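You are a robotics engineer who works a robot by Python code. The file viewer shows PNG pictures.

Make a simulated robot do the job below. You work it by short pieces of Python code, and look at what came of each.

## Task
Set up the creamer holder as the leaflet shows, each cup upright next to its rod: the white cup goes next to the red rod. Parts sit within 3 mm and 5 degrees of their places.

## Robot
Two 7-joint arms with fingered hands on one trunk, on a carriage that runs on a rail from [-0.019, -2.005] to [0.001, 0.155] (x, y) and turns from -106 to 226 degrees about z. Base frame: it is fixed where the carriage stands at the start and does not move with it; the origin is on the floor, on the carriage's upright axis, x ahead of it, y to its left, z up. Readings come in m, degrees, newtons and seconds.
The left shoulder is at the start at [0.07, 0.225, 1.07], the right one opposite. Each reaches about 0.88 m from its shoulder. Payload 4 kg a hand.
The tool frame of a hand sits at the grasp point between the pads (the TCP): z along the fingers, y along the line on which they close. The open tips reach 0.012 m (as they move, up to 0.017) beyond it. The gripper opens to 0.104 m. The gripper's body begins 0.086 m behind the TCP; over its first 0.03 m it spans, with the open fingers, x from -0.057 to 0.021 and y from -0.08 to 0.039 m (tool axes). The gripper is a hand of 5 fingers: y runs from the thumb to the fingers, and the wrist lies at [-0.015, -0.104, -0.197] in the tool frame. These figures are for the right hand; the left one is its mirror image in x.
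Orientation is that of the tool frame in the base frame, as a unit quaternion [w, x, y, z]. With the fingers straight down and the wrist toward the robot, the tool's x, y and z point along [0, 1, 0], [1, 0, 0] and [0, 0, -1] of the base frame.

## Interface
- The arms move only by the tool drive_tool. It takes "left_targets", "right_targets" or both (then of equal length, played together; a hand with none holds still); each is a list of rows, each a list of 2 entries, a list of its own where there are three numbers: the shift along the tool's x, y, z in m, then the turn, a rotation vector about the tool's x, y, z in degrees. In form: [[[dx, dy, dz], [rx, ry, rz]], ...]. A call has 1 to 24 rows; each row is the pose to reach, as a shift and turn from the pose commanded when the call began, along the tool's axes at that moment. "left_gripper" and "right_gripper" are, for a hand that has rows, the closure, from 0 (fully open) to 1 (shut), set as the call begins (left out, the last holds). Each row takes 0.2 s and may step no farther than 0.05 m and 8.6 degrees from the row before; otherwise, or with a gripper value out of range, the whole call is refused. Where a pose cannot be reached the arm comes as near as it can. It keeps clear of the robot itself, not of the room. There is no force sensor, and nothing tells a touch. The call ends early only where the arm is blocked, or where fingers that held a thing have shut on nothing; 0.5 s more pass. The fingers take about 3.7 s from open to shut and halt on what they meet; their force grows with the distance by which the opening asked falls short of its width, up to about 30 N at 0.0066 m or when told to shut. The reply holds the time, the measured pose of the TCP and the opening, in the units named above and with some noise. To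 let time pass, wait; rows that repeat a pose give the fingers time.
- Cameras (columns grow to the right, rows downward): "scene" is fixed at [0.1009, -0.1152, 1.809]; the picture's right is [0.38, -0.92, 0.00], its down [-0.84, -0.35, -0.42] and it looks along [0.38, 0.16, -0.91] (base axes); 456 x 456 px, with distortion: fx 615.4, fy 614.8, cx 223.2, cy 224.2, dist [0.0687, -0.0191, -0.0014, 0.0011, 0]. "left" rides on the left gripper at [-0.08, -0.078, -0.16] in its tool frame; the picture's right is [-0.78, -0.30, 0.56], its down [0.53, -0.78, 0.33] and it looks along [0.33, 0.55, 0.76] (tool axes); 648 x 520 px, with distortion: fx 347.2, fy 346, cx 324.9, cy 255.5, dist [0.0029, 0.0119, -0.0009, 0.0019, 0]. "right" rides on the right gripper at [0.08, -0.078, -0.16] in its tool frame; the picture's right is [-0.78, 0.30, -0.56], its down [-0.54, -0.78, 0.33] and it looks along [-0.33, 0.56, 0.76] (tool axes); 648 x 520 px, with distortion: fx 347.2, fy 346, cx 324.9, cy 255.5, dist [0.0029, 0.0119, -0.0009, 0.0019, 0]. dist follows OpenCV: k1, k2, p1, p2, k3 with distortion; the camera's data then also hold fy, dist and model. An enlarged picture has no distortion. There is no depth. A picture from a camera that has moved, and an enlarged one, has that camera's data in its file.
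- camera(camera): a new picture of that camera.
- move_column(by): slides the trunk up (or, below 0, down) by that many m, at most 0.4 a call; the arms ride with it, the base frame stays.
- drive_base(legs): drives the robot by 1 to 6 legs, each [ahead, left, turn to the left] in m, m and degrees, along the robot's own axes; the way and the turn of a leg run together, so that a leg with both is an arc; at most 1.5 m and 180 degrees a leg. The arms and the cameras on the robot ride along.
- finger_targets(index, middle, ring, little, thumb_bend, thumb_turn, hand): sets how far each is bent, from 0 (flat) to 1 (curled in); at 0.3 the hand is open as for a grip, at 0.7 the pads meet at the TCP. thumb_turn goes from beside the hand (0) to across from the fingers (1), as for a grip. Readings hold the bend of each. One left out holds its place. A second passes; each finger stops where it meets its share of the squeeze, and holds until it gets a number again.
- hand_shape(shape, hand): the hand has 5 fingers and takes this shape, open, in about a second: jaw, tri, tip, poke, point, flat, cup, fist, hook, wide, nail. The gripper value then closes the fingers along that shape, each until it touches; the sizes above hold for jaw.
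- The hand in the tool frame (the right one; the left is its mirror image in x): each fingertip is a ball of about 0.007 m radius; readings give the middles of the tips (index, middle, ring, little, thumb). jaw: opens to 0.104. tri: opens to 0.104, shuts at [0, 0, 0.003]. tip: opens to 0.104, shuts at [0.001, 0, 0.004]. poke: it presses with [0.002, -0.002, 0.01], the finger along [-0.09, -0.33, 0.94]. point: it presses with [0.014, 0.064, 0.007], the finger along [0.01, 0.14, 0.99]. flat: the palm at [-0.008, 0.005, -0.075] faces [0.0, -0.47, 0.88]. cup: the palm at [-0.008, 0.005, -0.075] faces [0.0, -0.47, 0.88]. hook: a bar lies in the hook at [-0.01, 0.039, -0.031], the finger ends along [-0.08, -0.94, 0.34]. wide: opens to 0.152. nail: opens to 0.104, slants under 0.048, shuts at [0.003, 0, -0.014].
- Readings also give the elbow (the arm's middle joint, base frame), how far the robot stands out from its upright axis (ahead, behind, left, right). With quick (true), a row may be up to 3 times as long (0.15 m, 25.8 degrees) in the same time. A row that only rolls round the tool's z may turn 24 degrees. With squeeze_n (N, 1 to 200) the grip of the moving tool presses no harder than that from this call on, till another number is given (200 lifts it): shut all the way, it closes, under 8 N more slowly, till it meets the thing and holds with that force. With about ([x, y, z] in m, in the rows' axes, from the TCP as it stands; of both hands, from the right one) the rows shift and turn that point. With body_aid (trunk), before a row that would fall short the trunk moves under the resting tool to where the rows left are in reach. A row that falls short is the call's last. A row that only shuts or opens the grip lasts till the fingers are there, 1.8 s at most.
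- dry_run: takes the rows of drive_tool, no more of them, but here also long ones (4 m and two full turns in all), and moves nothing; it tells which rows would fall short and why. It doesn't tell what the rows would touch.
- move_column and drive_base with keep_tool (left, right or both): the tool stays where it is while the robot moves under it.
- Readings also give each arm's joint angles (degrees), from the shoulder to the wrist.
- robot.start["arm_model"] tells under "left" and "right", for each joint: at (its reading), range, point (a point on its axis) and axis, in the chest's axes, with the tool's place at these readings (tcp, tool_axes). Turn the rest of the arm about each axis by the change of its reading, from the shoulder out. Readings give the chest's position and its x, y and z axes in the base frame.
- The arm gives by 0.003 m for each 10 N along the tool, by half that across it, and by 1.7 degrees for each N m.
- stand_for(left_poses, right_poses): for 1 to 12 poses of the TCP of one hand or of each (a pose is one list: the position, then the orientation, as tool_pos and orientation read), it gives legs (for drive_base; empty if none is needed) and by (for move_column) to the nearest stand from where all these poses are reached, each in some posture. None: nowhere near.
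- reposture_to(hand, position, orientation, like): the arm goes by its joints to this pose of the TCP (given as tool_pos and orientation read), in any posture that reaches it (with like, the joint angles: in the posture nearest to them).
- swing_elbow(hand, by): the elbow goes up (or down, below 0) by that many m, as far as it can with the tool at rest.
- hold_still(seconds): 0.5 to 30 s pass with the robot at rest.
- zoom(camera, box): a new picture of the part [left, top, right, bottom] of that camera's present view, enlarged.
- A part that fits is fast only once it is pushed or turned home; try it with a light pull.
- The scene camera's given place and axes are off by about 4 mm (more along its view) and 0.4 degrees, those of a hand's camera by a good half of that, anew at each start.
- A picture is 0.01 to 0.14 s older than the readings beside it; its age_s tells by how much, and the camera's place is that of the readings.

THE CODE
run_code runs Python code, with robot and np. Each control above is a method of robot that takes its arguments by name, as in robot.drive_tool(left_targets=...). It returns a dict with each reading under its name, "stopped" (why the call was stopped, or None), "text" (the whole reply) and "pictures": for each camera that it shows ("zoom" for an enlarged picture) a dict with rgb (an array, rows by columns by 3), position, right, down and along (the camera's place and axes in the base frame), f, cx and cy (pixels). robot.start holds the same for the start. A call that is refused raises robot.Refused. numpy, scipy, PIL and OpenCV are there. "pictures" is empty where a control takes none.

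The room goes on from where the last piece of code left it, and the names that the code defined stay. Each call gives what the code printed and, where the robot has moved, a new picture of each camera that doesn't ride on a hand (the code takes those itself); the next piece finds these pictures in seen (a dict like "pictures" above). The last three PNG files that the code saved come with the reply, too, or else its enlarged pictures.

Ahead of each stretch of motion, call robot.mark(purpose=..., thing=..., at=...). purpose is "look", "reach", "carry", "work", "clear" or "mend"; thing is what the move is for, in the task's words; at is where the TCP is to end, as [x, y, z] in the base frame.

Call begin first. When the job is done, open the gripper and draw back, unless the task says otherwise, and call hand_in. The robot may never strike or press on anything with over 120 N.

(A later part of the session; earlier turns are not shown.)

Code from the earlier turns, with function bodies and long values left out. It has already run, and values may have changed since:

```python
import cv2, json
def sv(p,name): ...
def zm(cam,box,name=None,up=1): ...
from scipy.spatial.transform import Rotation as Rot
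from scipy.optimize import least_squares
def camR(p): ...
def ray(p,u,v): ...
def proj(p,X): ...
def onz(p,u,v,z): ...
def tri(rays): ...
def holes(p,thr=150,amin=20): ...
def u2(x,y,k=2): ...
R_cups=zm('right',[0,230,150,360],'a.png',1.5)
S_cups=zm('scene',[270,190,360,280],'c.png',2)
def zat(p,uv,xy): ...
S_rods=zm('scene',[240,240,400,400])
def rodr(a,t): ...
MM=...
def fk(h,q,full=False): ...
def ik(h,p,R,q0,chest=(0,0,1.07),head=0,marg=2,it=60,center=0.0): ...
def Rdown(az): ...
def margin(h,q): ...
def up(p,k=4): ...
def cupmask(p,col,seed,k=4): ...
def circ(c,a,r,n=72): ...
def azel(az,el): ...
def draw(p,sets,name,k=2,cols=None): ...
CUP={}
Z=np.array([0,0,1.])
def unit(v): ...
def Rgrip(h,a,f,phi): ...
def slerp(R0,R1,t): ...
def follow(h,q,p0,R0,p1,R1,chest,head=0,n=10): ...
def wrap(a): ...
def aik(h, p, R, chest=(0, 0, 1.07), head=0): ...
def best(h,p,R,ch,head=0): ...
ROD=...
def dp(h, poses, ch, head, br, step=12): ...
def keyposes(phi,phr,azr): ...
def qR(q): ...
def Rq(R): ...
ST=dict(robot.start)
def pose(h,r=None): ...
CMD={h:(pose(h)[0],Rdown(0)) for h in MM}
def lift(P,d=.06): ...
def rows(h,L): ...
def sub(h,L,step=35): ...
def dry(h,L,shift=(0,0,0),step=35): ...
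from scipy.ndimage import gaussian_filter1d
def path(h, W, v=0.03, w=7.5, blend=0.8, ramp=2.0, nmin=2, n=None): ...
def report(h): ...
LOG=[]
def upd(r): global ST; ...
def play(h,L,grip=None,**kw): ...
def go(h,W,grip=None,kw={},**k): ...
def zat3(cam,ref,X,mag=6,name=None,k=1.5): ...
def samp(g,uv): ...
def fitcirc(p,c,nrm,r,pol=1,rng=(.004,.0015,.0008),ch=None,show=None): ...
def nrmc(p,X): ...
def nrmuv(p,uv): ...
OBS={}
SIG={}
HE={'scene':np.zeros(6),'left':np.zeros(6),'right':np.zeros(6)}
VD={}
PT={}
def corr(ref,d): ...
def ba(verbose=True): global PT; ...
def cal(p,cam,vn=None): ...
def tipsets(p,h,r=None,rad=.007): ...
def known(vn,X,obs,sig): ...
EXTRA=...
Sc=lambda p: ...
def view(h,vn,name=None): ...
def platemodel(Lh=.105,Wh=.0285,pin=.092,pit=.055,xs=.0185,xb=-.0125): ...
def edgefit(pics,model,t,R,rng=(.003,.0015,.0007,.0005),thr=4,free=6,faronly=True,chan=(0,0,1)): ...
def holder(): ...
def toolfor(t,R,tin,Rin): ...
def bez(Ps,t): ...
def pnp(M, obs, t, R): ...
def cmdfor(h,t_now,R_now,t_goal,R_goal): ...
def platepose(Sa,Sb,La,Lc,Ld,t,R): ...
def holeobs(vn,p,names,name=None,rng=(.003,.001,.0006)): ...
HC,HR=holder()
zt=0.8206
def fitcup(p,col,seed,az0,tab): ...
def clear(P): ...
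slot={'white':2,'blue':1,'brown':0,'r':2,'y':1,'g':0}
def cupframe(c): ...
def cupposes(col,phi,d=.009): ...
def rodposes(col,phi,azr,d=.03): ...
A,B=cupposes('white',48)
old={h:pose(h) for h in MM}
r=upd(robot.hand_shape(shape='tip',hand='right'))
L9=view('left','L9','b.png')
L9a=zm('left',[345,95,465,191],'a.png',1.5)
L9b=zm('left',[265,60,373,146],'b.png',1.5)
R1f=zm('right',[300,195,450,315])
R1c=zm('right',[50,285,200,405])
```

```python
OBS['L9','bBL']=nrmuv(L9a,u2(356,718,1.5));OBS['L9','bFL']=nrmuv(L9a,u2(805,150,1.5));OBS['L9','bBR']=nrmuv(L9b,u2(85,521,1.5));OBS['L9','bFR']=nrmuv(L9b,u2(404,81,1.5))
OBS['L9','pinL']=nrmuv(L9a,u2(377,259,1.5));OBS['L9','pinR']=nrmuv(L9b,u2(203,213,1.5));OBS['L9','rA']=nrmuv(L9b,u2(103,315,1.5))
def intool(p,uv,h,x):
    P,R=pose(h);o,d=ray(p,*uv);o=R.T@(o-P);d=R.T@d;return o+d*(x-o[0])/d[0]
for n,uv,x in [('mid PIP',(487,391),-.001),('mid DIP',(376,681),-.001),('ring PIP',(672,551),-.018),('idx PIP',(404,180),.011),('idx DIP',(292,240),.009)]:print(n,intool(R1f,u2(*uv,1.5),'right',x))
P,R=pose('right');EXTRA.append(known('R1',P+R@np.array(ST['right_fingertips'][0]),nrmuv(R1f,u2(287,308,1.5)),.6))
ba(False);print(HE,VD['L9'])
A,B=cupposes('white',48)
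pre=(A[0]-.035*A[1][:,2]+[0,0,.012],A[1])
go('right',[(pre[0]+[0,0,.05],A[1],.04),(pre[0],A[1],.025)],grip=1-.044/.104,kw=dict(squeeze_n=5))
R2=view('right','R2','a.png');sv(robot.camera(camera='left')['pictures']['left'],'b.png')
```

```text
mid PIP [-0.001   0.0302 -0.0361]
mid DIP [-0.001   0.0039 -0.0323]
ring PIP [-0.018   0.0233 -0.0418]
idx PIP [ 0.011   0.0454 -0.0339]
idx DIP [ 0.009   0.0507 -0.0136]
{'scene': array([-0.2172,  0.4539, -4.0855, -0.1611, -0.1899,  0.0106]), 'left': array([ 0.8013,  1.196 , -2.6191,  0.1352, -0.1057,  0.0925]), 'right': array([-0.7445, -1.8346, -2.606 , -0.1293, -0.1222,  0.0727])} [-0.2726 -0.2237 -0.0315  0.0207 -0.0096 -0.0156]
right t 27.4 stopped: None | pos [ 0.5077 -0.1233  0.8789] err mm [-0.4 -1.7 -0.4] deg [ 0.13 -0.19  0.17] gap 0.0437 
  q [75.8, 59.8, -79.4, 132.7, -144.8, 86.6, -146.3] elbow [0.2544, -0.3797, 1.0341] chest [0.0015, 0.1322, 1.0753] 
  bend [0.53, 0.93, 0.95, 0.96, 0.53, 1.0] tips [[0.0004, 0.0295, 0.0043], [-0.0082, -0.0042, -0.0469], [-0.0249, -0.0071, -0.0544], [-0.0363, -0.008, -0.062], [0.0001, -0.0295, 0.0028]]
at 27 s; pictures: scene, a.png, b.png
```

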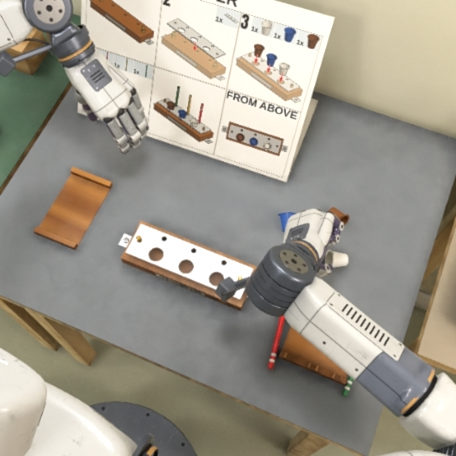

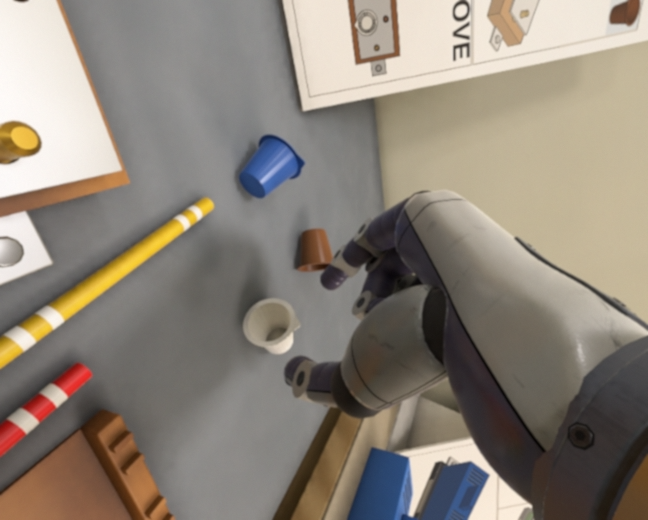

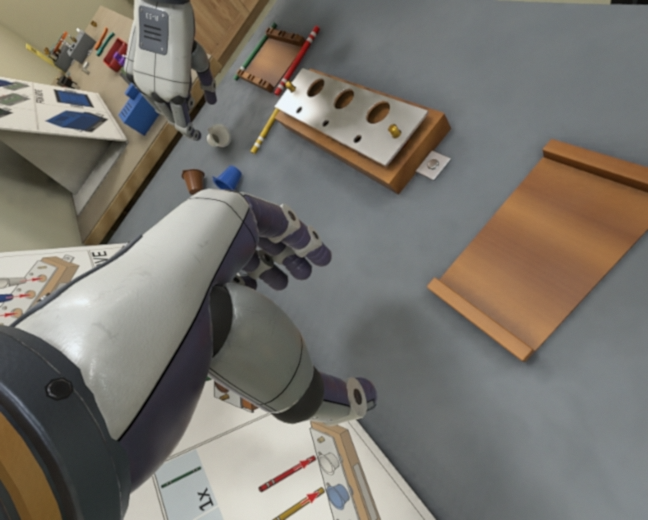

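```python
R2a=zm('right',[232,255,382,400]);R2b=zm('right',[0,110,150,230],'b.png',1.5)
def cupsets(c): return [circ(c['top'],c['a'],.017),circ(c['top']-.03*c['a'],c['a'],.01,36),[c['top']+.0205*c['tab']]]
p=cal(R2a,'right');draw(p,cupsets(CUP['white'])+tipsets(p,'right')[::4],'a.png',1.5)
Lw=zm('left',[150,75,258,161]);p=cal(Lw,'left','L9');draw(p,cupsets(CUP['white'])+tipsets(p,'right')[::4],'c.png',1.5)
print(Lw['position']-L9['position'],Lw['along']-L9['along'])
```

```text
[ 0.0001  0.0001 -0.0001] [-0.0001  0.      0.0001]
at 27 s; pictures: b.png, a.png, c.png
```

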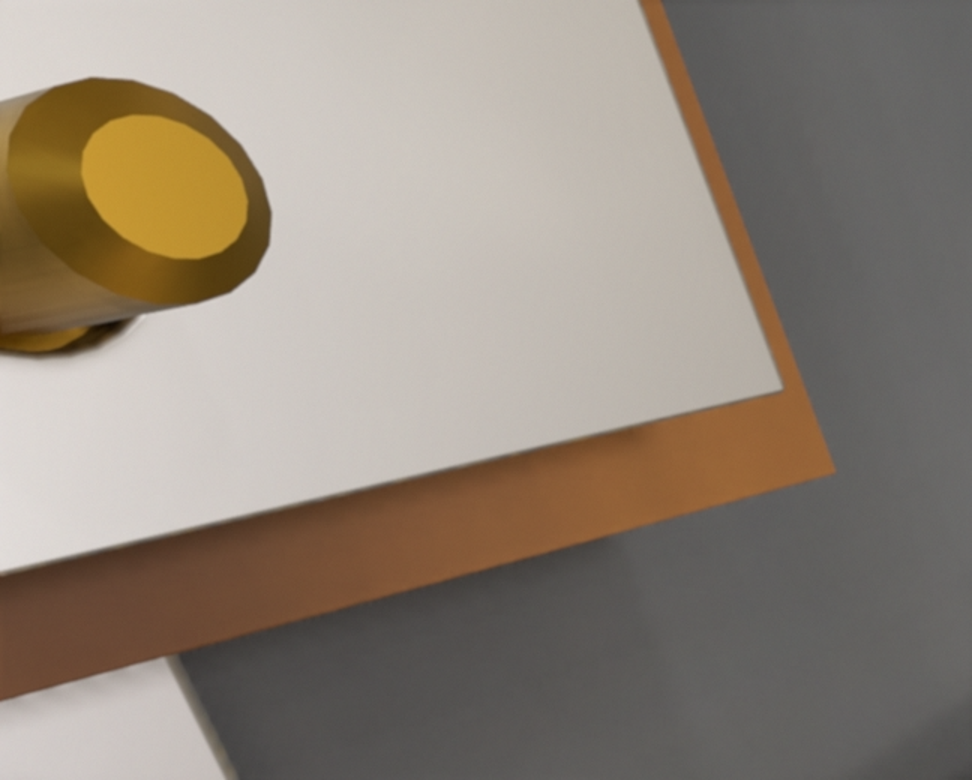

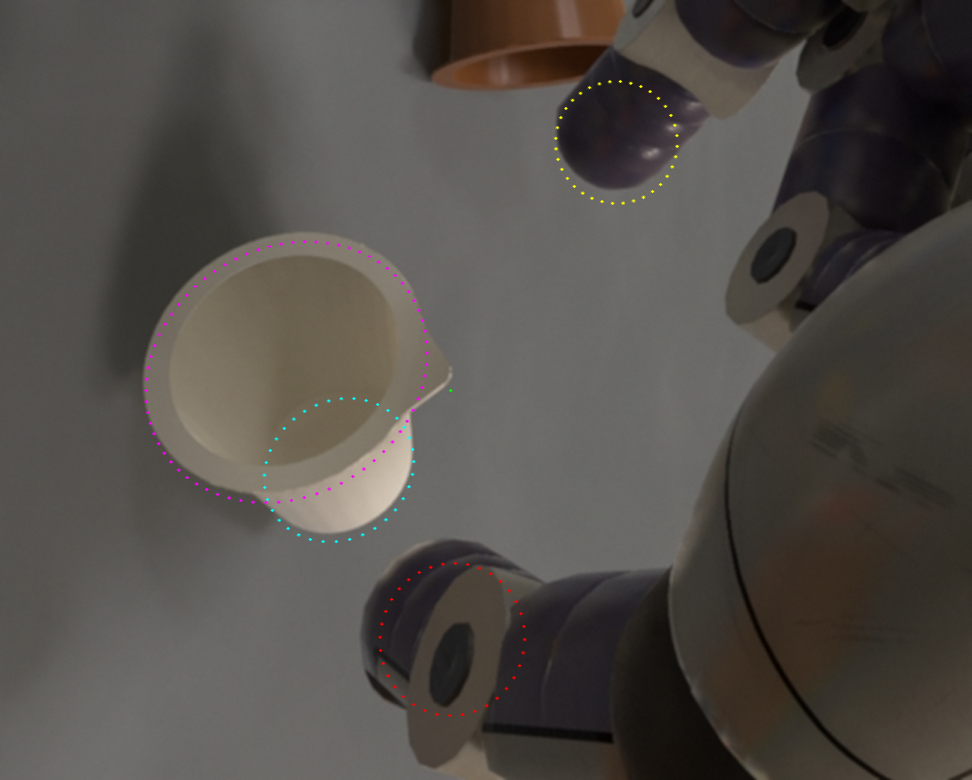

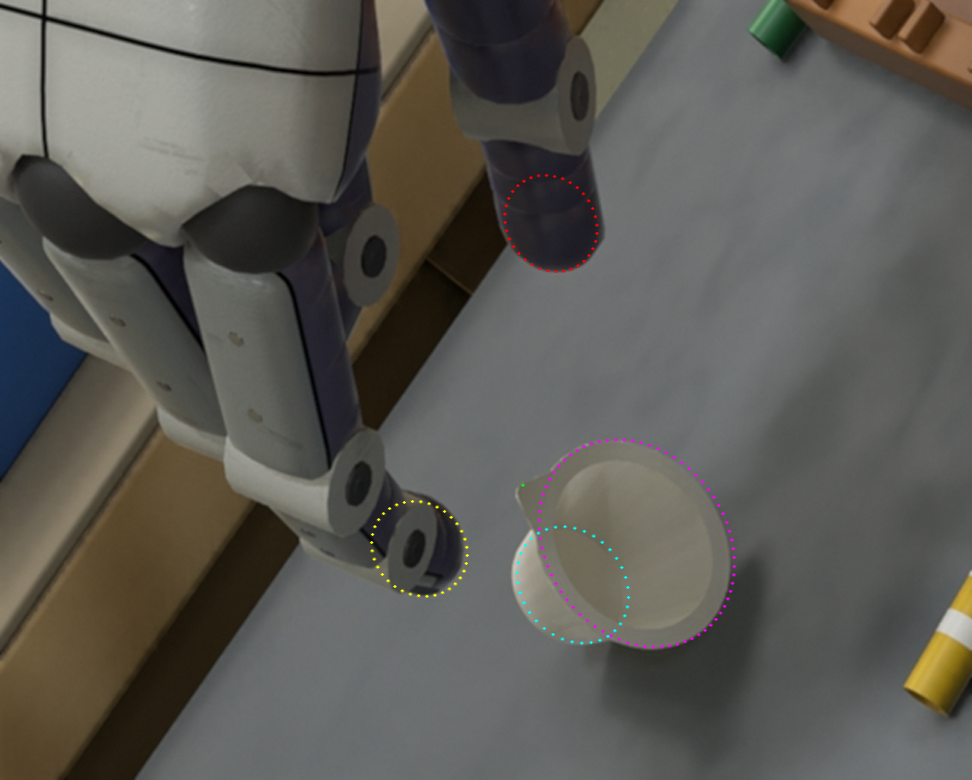

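```python
OBS['R2','bBR']=nrmuv(R2b,u2(836,471,1.5));OBS['R2','pinR']=nrmuv(R2b,u2(165,187,1.5));OBS['R2','wrim']=nrmuv(R2a,u2(285,362,1.5));OBS['L9','wrim']=nrmuv(Lw,u2(637,545,1.5));SIG['wrim']=.5
P,R=pose('right');EXTRA.append(known('R2',P+R@np.array(ST['right_fingertips'][0]),nrmuv(R2a,u2(617,130,1.5)),.5))
R2c=zm('right',[225,120,345,216]);R2d=zm('right',[270,205,378,291]);R2e=zm('right',[20,340,170,460]);R2f=zm('right',[130,175,238,261])
ba(False);print(HE,VD['R2'])
err=np.array([-.0003,-.001,0])
go('right',[(A[0]-err-.008*A[1][:,2],A[1],.018),(A[0]-err,A[1],.008)],blend=.5)
def look(cam,X,sets,name,mag=6,vn=None):
    ref=robot.camera(camera=cam)['pictures'][cam];p=cal(zat3(cam,ref,X,mag),cam,vn)
    if name: draw(p,sets(p) if callable(sets) else sets,name,2 if cam=='scene' else 1.5)
    return p
c=CUP['white']
look('right',c['top']-.005*c['a'],lambda p:cupsets(c)+tipsets(p,'right')[::4],'a.png',4.5);look('left',c['top'],lambda p:cupsets(c)+tipsets(p,'right')[::4],'b.png',6,'L9')
P,R=pose('right');print('cup grip point in tool',R.T@(c['top']-.009*c['a']-P))
```

```text
{'scene': array([-0.3095,  0.2502, -3.9961, -0.1769, -0.186 ,  0.0304]), 'left': array([ 0.8499,  1.2549, -2.5076,  0.1428, -0.0974,  0.1036]), 'right': array([-0.7434, -0.3963, -2.4089, -0.0228, -0.1302,  0.151 ])} [ 0.032   0.0643  0.0235 -0.0006  0.0051 -0.0031]
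right t 28.8 stopped: None | pos [ 0.5179 -0.1386  0.8377] err mm [ 0.8 -0.3 -0.7] deg [ 0.11 -0.22  0.11] gap 0.0437 
  q [70.9, 61.8, -82.2, 129.7, -151.1, 80.0, -145.7] elbow [0.2397, -0.385, 1.0188] chest [0.0014, 0.1321, 1.0754] 
  bend [0.53, 0.93, 0.95, 0.96, 0.53, 1.0] tips [[0.0004, 0.0295, 0.0043], [-0.0082, -0.0042, -0.0469], [-0.0249, -0.0071, -0.0544], [-0.0363, -0.008, -0.062], [0.0001, -0.0295, 0.0028]]
cup grip point in tool [-0.0006 -0.0013  0.0035]
at 29 s; pictures: scene, a.png, b.png
```

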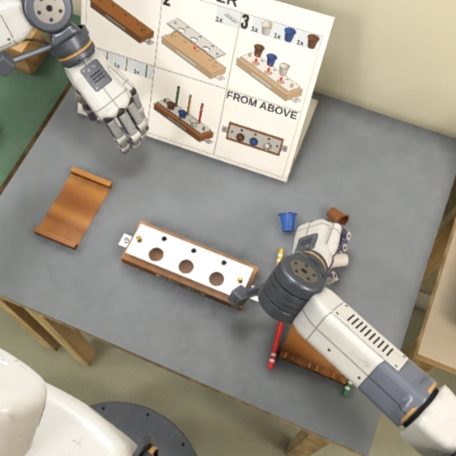

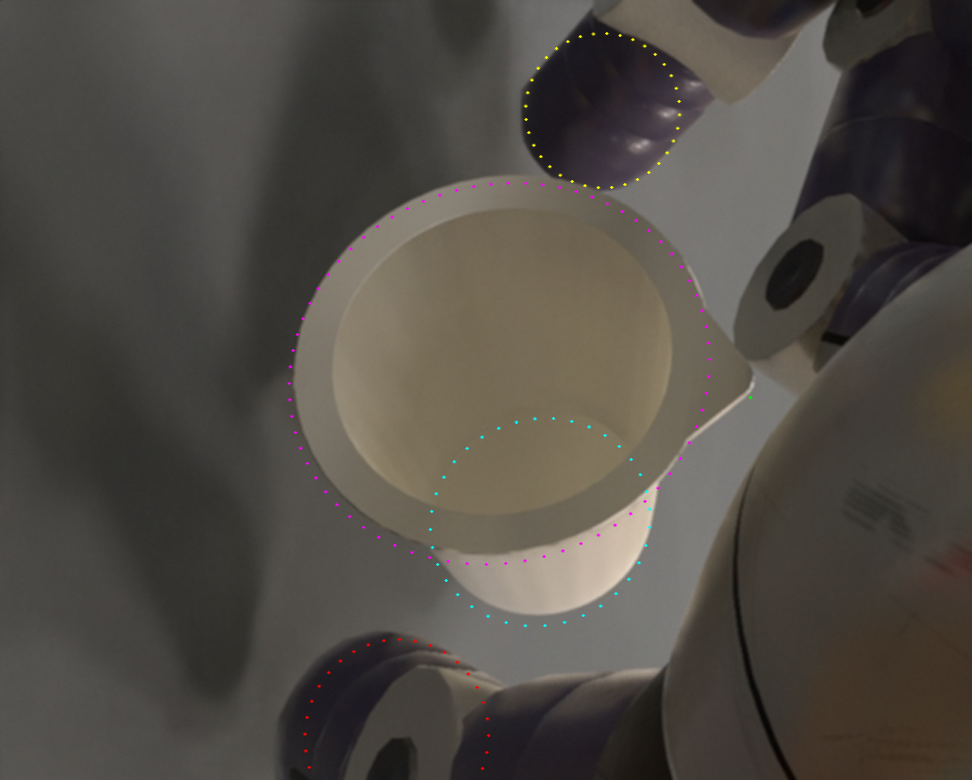

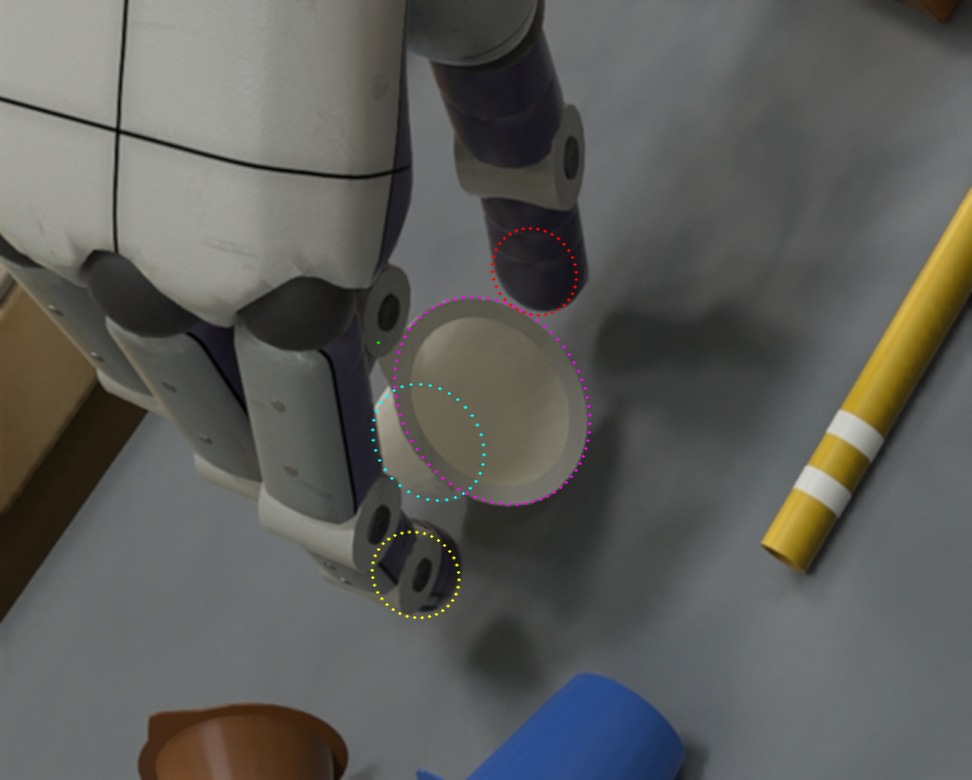

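```python
play('right',[CMD['right']],grip=1.0,squeeze_n=5)
look('right',c['top']-.005*c['a'],lambda p:cupsets(c)+tipsets(p,'right')[::4],'a.png',4.5);look('left',c['top'],lambda p:cupsets(c)+tipsets(p,'right')[::4],'b.png',6,'L9')
```

```text
right t 30.6 stopped: None | pos [ 0.5179 -0.1383  0.8378] err mm [ 0.8  0.  -0.6] deg [ 0.13 -0.19  0.17] gap 0.0216 
  q [70.9, 61.8, -82.2, 129.8, -151.1, 80.1, -145.7] elbow [0.2397, -0.385, 1.0188] chest [0.0015, 0.1322, 1.0753] 
  bend [0.62, 0.96, 0.98, 1.0, 0.61, 1.0] tips [[0.0003, 0.016, 0.004], [-0.0086, -0.0028, -0.0515], [-0.0248, -0.0074, -0.0605], [-0.0361, -0.0072, -0.067], [0.0003, -0.019, 0.003]]
at 31 s; pictures: scene, a.png, b.png
```

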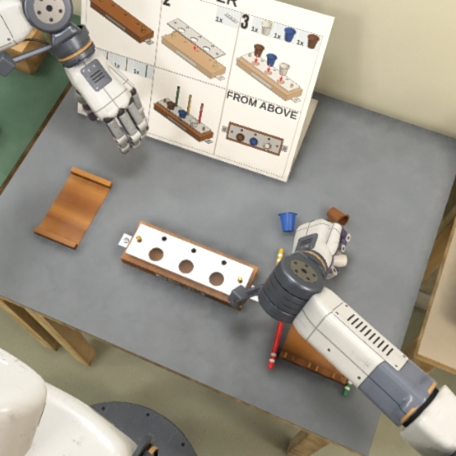

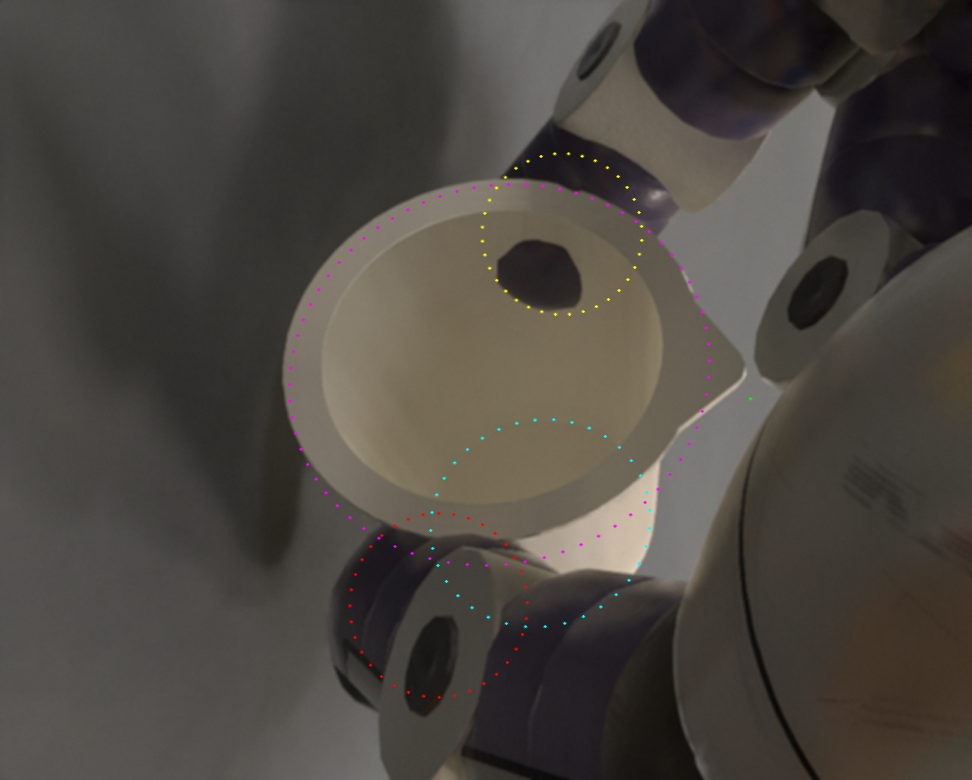

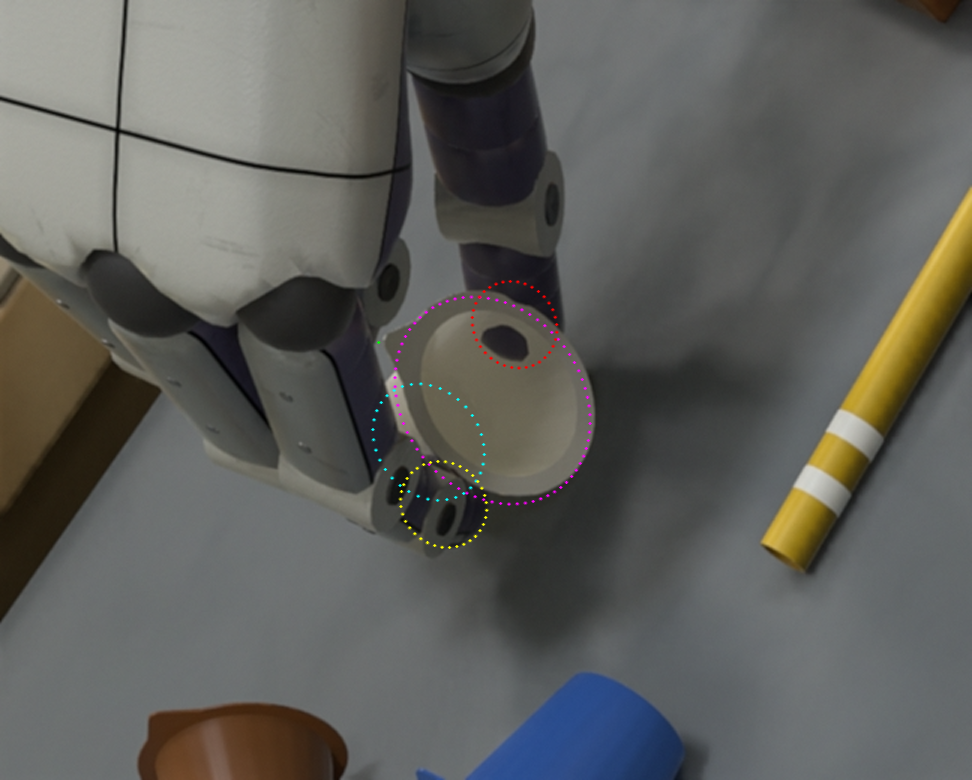

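```python
CP=dict(ro=.017,ri=.0137,rb=.010,rt=.0143,H=.030,tab=.0207,ta=20)
def cupedges(t,R,o):
    # t rim centre, R cols (forward,left,up); returns points, tangents (cup frame), kind
    oc=R.T@(o-t);P=[];T=[];K=[];H=CP['H']
    def hidden(X):
        s=(0-X[2])/(oc[2]-X[2]);Y=X+s*(oc-X);return s>0 and np.hypot(Y[0],Y[1])<CP['ro']+.001
    for a in np.linspace(-np.pi,np.pi,72,endpoint=False):
        d=np.array([np.cos(a),np.sin(a),0]);tg=np.array([-d[1],d[0],0]);near=d@(oc-CP['ro']*d)>0
        if abs(a)<np.radians(180-CP['ta']-4):P.append(CP['ro']*d-[0,0,.0005*near]);T.append(tg);K.append(0)
        if oc[2]>0:P.append(CP['ri']*d);T.append(tg);K.append(1)
        X=CP['rb']*d-[0,0,H];n=d-[0,0,(CP['rt']-CP['rb'])/H]
        if (n@(oc-X)>0 or oc[2]<-H) and not hidden(X):P.append(X);T.append(tg);K.append(2)
    apex=np.array([0,0,-H*CP['rt']/(CP['rt']-CP['rb'])]);v=oc-apex;k=(CP['rt']-CP['rb'])/H*v[2]/np.hypot(*v[:2])
    if abs(k)<1:
        for s in(-1,1):
            a=np.arctan2(v[1],v[0])+s*np.arccos(k);d=np.array([np.cos(a),np.sin(a),0]);A_,B_=CP['rb']*d-[0,0,H],CP['rt']*d
            for u in np.linspace(.04,.9,18):
                X=A_+(B_-A_)*u
                if not hidden(X):P.append(X);T.append(unit(B_-A_));K.append(3)
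    for s in(-1,1):
        a=np.radians(180-s*CP['ta']);A_=CP['ro']*np.array([np.cos(a),np.sin(a),0]);B_=np.array([-CP['tab']-.0003,0,0])
        for u in np.linspace(.15,.85,8):P.append(A_+(B_-A_)*u);T.append(unit(B_-A_));K.append(4)
    return np.array(P),np.array(T),np.array(K)
def fingerocc(o,W,h='right',r=None):
    r=r or ST;P,R=pose(h,r);t=np.array(r[h+'_fingertips']);S=[]
    for u in (0,.006,.012):S+=[(t[0]+u*np.array([0,.64,-.77]),.0078),(t[4]+u*np.array([0,-.35,-.94]),.009)]
    for u in (.018,.026,.034,.044):S+=[(t[4]+np.array([0,-.008,-u]),.011),(t[0]+np.array([0,.012,.006-u]),.0105)]
    S+=[(np.array([0,-.035,-.06]),.02),(np.array([0,-.035,-.08]),.022)]
    occ=np.zeros(len(W),bool);D=W-o;L=np.linalg.norm(D,axis=1);D=D/L[:,None]
    for c,rad in S:
        c=P+R@c-o;s=D@c;occ|=(np.linalg.norm(np.cross(D,c),axis=1)<rad)&(s<L+.002)
    return occ
def findedges(p,W,Tw,w,thr=1.5):
    g=cv2.GaussianBlur(p['rgb'].astype(float),(0,0),.9);D=W-p['position'];n=np.cross(D,Tw);n/=np.linalg.norm(n,axis=1)[:,None]
    s=np.linspace(-w,w,61);Q=W[:,None]+n[:,None]*s[None,:,None];uv=proj(p,Q.reshape(-1,3)).reshape(len(W),-1,2);px=np.linalg.norm(uv[:,1]-uv[:,0],axis=1)
    I=np.stack([samp(g[...,k],uv) for k in range(3)],-1);G=np.nan_to_num(np.linalg.norm(gaussian_filter1d(I,1.5,axis=1,order=1,mode='nearest'),axis=2))/px[:,None]
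    j=(G*(1-.3*(s/w)**2)).argmax(1);ok=(G.max(1)>thr)&(j>1)&(j<59)&~np.isnan(I).any((1,2))
    return Q[np.arange(len(W)),j],n,ok
def modelfit(pics,edges,t,R,rng=(.003,.002,.0012,.0007,.0005),occ=True,quiet=False):
    for w in rng:
        O=[]
        for p in pics:
            P,T,K=edges(t,R,p['position']);W=t+P@R.T;E,n,ok=findedges(p,W,T@R.T,w)
            if occ: ok&=~fingerocc(p['position'],W)
            O.append((P[ok],E[ok],n[ok],K[ok]))
        A_,E,n,K=[np.concatenate(x) for x in zip(*O)]
        f=lambda x:np.r_[((t+x[:3]*1e-3+A_@(Rot.from_rotvec(x[3:]*.02).as_matrix()@R).T-E)*n).sum(1)*1e3,x*.03]
        s=least_squares(f,np.zeros(6),loss='cauchy',f_scale=w*300)
        t=t+s.x[:3]*1e-3;R=Rot.from_rotvec(s.x[3:]*.02).as_matrix()@R
    if not quiet:print('fit n',[len(o[0]) for o in O],'med by kind',{int(k):round(float(np.median(np.abs(s.fun[:-6][K==k]))),2) for k in set(K)})
    return t,R
def showfit(p,edges,t,R,name):
    P,T,K=edges(t,R,p['position']);W=t+P@R.T;o=fingerocc(p['position'],W);draw(p,[W[~o]]+([W[o]] if o.any() else []),name,2 if p['rgb'].shape[1]==456 else 1.5,cols=[2,4])
pr=look('right',c['top']-.005*c['a'],None,None,5);pl=look('left',c['top'],None,None,6,'L9')
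t,R=modelfit([pr,pl],cupedges,c['top'],cupframe(c))
showfit(pr,cupedges,t,R,'a.png');showfit(pl,cupedges,t,R,'b.png')
P,Rt=pose('right');tin,Rin=Rt.T@(t-P),Rt.T@R;print(tin,'\n',Rin,np.degrees(Rot.from_matrix(cupframe(c).T@R).as_rotvec()))
print('tips in cup',(np.array(ST['right_fingertips'])[::4]-tin)@Rin)
```

```text
fit n [133, 128] med by kind {0: 0.16, 1: 0.17, 2: 0.15, 4: 0.21}
[ 0.0067 -0.0015 -0.0047] 
 [[ 0.7425 -0.1408  0.6549]
 [-0.2534 -0.9641  0.08  ]
 [ 0.6201 -0.2253 -0.7515]] [ 4.1376 -1.7215  9.0936]
tips in cup [[-0.0038 -0.0179 -0.0093]
 [ 0.0045  0.0161 -0.0114]]
at 31 s; pictures: a.png, b.png
```

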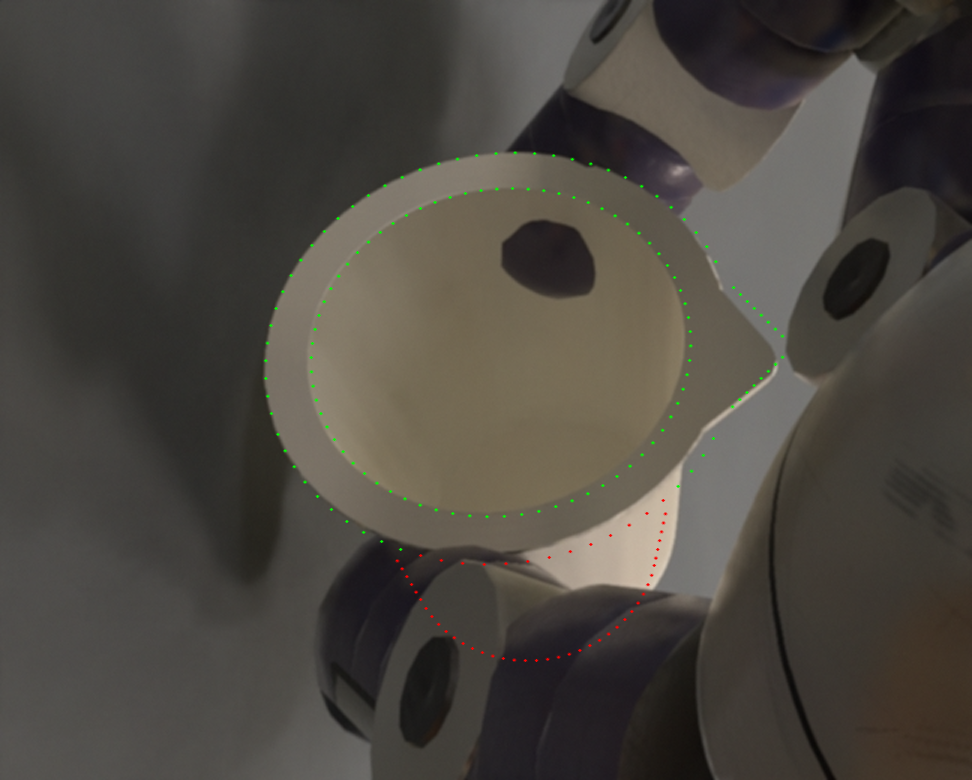

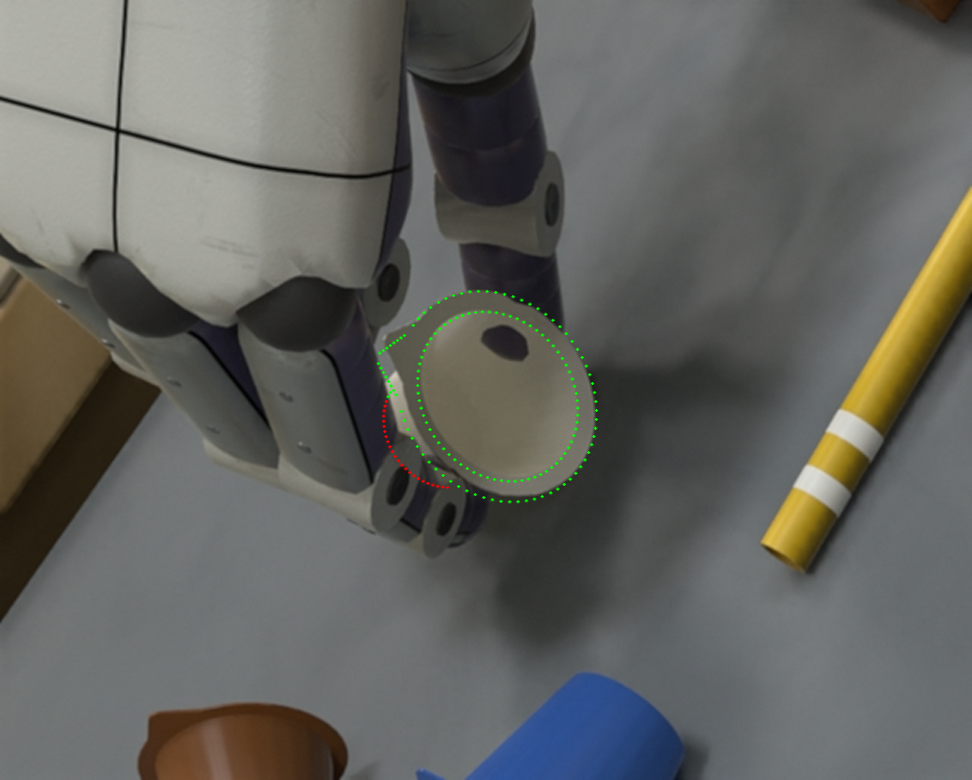

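```python
def tune(sets):
    acc={k:[] for k in range(5)}
    for pics,t,R in sets:
      for p in pics:
        P,T,K=cupedges(t,R,p['position']);W=t+P@R.T;E,n,ok=findedges(p,W,T@R.T,.0008)
        rad=(P*[1,1,0]/np.hypot(P[:,0],P[:,1])[:,None])@R.T;gn=(rad*n).sum(1);d=((E-W)*n).sum(1)/gn
        for k in acc:acc[k]+=list(d[ok&(K==k)&(abs(gn)>.8)])
    return {k:float(np.median(v)) if len(v) else 0 for k,v in acc.items()}
wp=[cal(R2a,'right','R2'),cal(Lw,'left','L9'),Sc(S_cups),cal(R_cups,'right','R0')]
bp=[cal(R2c,'right','R2'),Sc(S_cups),cal(R1c,'right')]
tw,Rw=c['top'],cupframe(c);tb,Rb=CUP['blue']['top'],cupframe(CUP['blue'])
for it in range(5):
    tw,Rw=modelfit(wp,cupedges,tw,Rw,rng=(.0015,.001,.001),occ=False,quiet=it<4);tb,Rb=modelfit(bp,cupedges,tb,Rb,rng=(.0015,.001,.001),occ=False,quiet=it<4)
    d=tune([(wp,tw,Rw),(bp,tb,Rb)]);CP['ro']+=d[0];CP['ri']+=d[1];CP['rb']+=d[2];CP['rt']+=1.5*d[3]-d[2]*.7;CP['tab']+=d[4]-d[0]*.5
print(CP);print(tw-c['top'],np.degrees(Rot.from_matrix(cupframe(c).T@Rw).as_rotvec()));print(tb-CUP['blue']['top'],np.degrees(Rot.from_matrix(cupframe(CUP['blue']).T@Rb).as_rotvec()))
showfit(bp[0],cupedges,tb,Rb,'c.png')
t,R=modelfit([pr,pl],cupedges,t,R)
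showfit(pr,cupedges,t,R,'a.png');showfit(pl,cupedges,t,R,'b.png')
P,Rt=pose('right');tin,Rin=Rt.T@(t-P),Rt.T@R;print(tin,'\n',Rin,np.degrees(Rot.from_matrix(cupframe(c).T@R).as_rotvec()))
print('tips in cup',(np.array(ST['right_fingertips'])[::4]-tin)@Rin)
```

```text
fit n [188, 187, 218, 221] med by kind {0: 0.1, 1: 0.27, 2: 0.07, 3: 0.1, 4: 0.17}
fit n [167, 170, 223] med by kind {0: 0.22, 1: 0.24, 2: 0.31, 3: 0.17, 4: 0.22}
{'ro': 0.016973037902874282, 'ri': 0.0137844562230325, 'rb': 0.010026982397019834, 'rt': 0.014483192891468996, 'H': 0.03, 'tab': 0.020522259102139728, 'ta': 20}
[ 0.0003 -0.0002 -0.0001] [-0.2479 -0.6576  2.3968]
[-0.0007 -0.0002 -0.0002] [0.152  0.4472 1.3717]
fit n [103, 150] med by kind {0: 0.1, 1: 0.05, 3: 0.15, 4: 0.18}
[ 0.0066 -0.0023 -0.0044] 
 [[ 0.7154 -0.1581  0.6806]
 [-0.1758 -0.9834 -0.0437]
 [ 0.6762 -0.0884 -0.7314]] [-2.5677  1.2729  4.4876]
tips in cup [[-0.002  -0.0177 -0.0113]
 [ 0.0034  0.0168 -0.009 ]]
at 31 s; pictures: c.png, a.png, b.png
```

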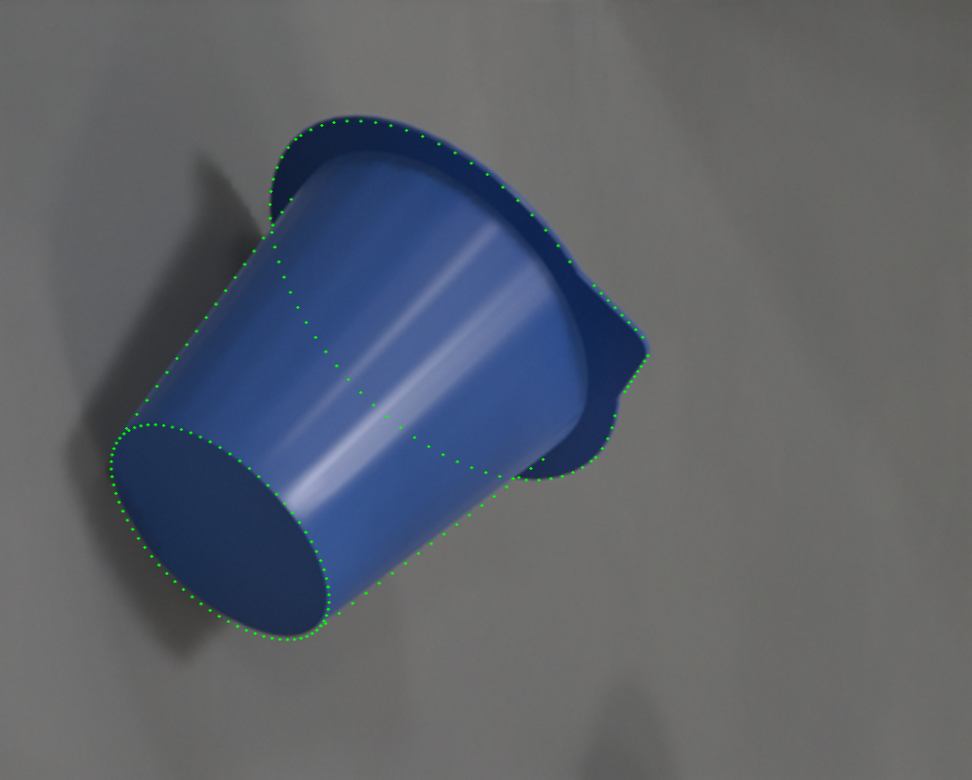

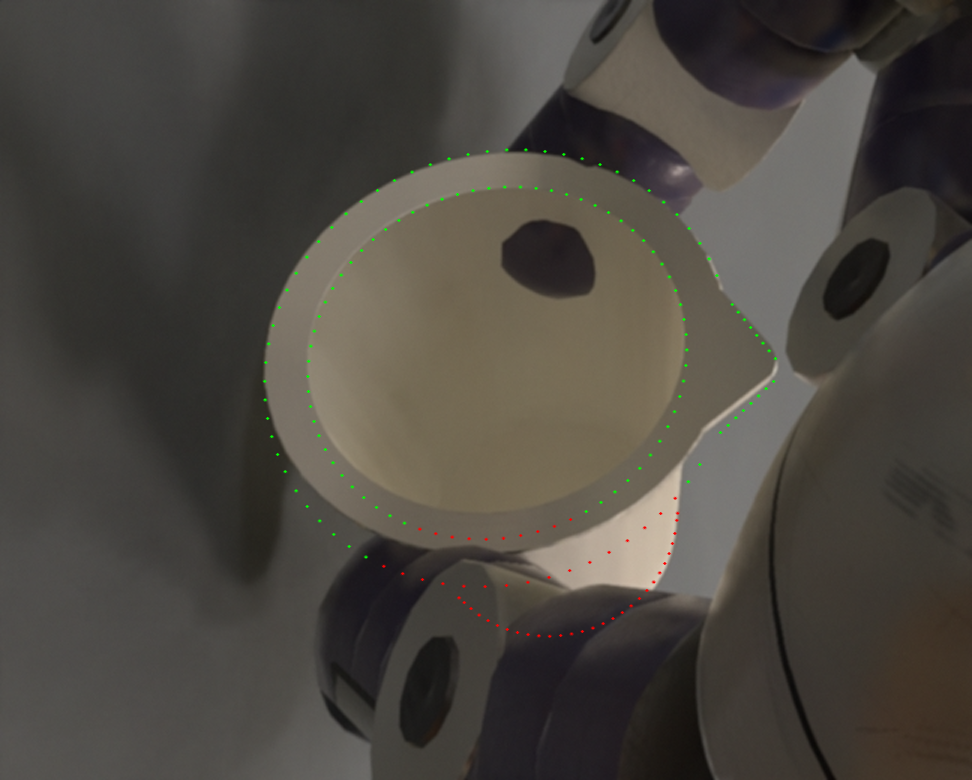

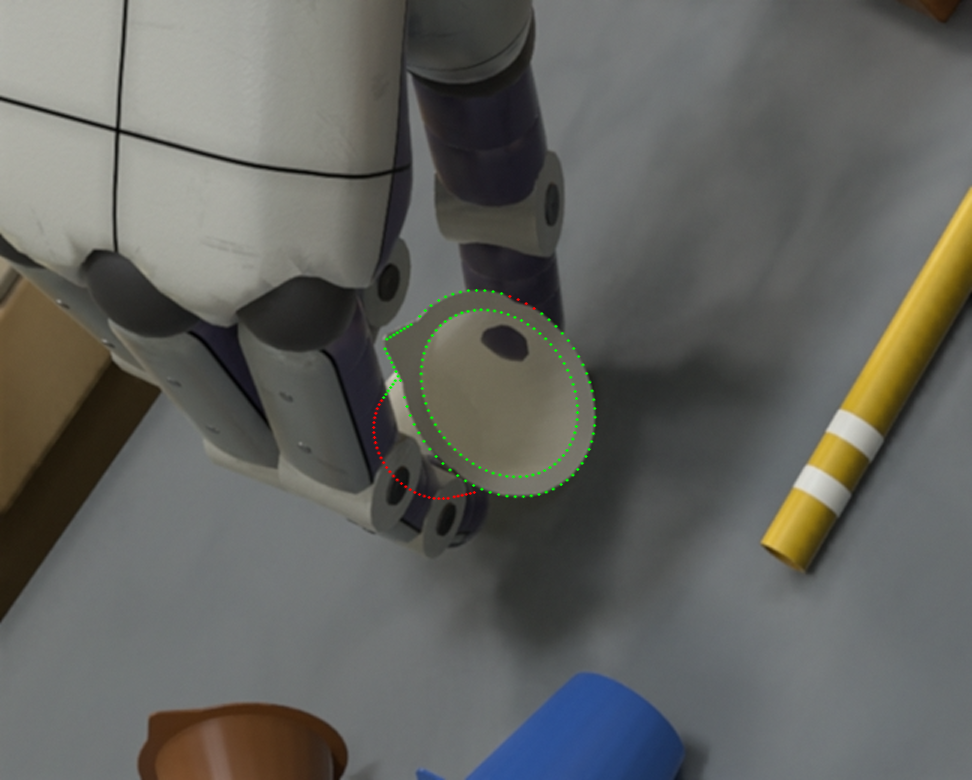

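```python
def cupfit(pics,t,R,rng=(.003,.002,.0012,.0007,.0005),occ=True,ov=(0.,0.),prior=None):
    ov=np.array(ov,float);yw=pose('right')[1][:,1]
    def deform(P,R,ov):
        y=unit((R.T@yw)*[1,1,0]);x=np.cross(y,Z);w=np.clip(1+P[:,2]/.03,0,1)[:,None]
        return P+w*(np.outer(P@y,y)*ov[0]+np.outer(P@x,x)*ov[1])/34
    for w in rng:
        O=[]
        for p in pics:
            P,T,K=cupedges(t,R,p['position']);W=t+deform(P,R,ov)@R.T;E,n,ok=findedges(p,W,T@R.T,w,1.0)
            if occ: ok&=~fingerocc(p['position'],W)|(K==1)&(np.linalg.norm(p['position']-t)<.21)
            O.append((P[ok],E[ok],n[ok],K[ok]))
        A_,E,n,K=[np.concatenate(x) for x in zip(*O)]
        f=lambda x:np.r_[((t+x[:3]*1e-3+deform(A_,R,ov+x[6:])@(Rot.from_rotvec(x[3:6]*.02).as_matrix()@R).T-E)*n).sum(1)*1e3,x*.03]
        s=least_squares(f,np.zeros(8),loss='cauchy',f_scale=w*300)
        t=t+s.x[:3]*1e-3;R=Rot.from_rotvec(s.x[3:6]*.02).as_matrix()@R;ov=ov+s.x[6:]
    print('fit n',[len(o[0]) for o in O],'med',{int(k):round(float(np.median(np.abs(s.fun[:-8][K==k]))),2) for k in set(K)},'oval mm',ov.round(2))
    def ed(t,R,o):P,T,K=cupedges(t,R,o);return deform(P,R,ov),T,K
    for p,nm in zip(pics,'abc'):showfit(p,ed,t,R,nm+'.png')
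    return t,R
CP['rt']=.0142
t,R=cupfit([pr,pl],t,R,ov=(-1.5,0))
P,Rt=pose('right');tin,Rin=Rt.T@(t-P),Rt.T@R;print(tin,'\n',Rin,np.degrees(Rot.from_matrix(cupframe(c).T@R).as_rotvec()))
print('tips in cup',(np.array(ST['right_fingertips'])[::4]-tin)@Rin);print(LOG[-1]['text'][:300])
```

```text
fit n [120, 140] med {0: 0.1, 1: 0.08, 3: 0.3, 4: 0.31} oval mm [ 0.87 -0.23]
[ 0.0062 -0.0027 -0.0038] 
 [[ 0.7137 -0.2552  0.6523]
 [-0.2552 -0.962  -0.0971]
 [ 0.6523 -0.0972 -0.7517]] [-5.8899 -0.0312  9.1346]
tips in cup [[-0.0039 -0.0172 -0.0115]
 [ 0.0044  0.0166 -0.0074]]
time_s: 30.6
left_tool_pos: [0.5566, 0.2856, 0.9252]
left_orientation: [0.002, 0.981, -0.193, 0.0]
left_finger_gap: 0.0697
left_shape: jaw
left_bend: [0.43, 0.44, 0.43, 0.43, 0.44, 0.99]
left_fingertips: [[-0.0062, 0.0421, 0.0038], [0.0118, 0.0414, 0.0035], [0.0277, 0.0421, 0.0002], [0.0417, 0.0442,
at 31 s; pictures: a.png, b.png
```

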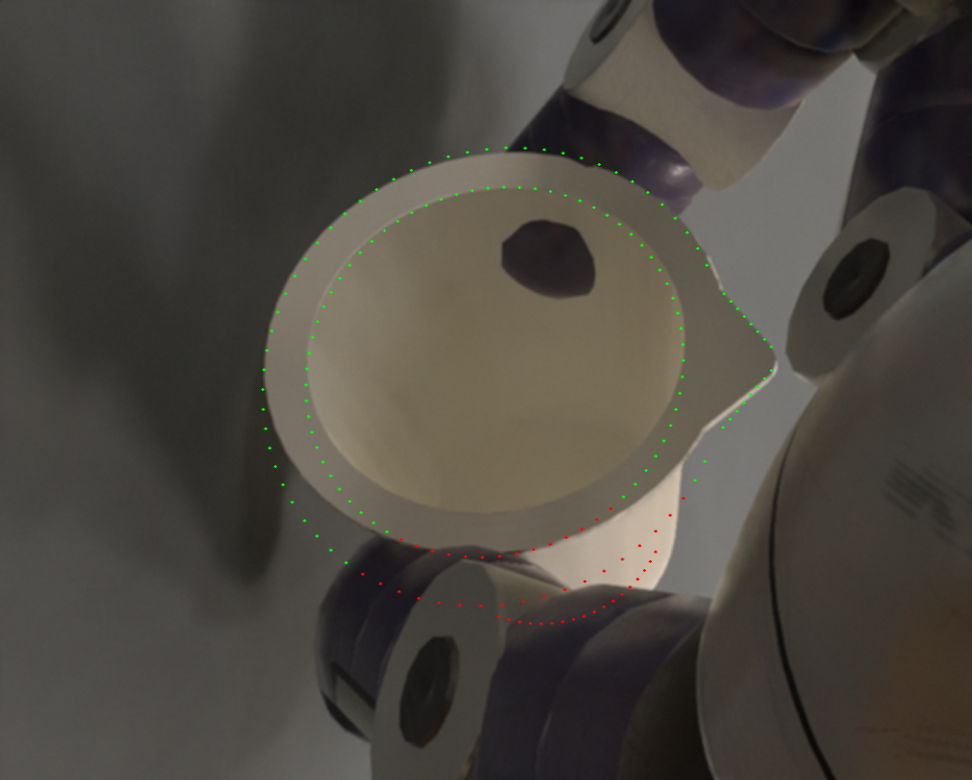

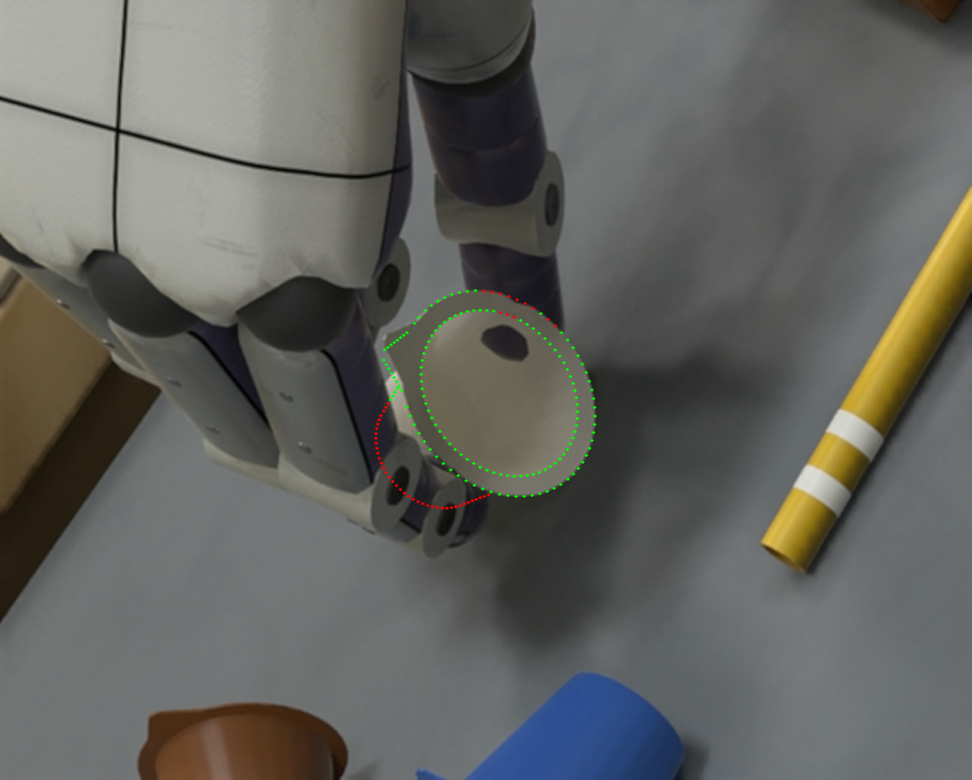

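```python
t,R=cupfit([pr,pl],tw+.001*Rt[:,1],Rw,ov=(-2,0),rng=(.0015,.0012,.001,.0007,.0005),occ=False)
tin,Rin=Rt.T@(t-P),Rt.T@R;print(tin,'\n',Rin,np.degrees(Rot.from_matrix(cupframe(c).T@R).as_rotvec()))
print('tips in cup',(np.array(ST['right_fingertips'])[::4]-tin)@Rin)
```

```text
fit n [180, 144] med {0: 0.12, 1: 0.07, 2: 0.22, 3: 0.34, 4: 0.07} oval mm [-1.42  1.04]
[ 0.0056  0.     -0.0013] 
 [[ 0.6881 -0.1184  0.7159]
 [-0.1534 -0.988  -0.016 ]
 [ 0.7092 -0.0988 -0.698 ]] [-0.6545  3.8055  3.182 ]
tips in cup [[-0.0023 -0.0157 -0.0078]
 [ 0.0023  0.019  -0.0065]]
at 31 s; pictures: a.png, b.png
```

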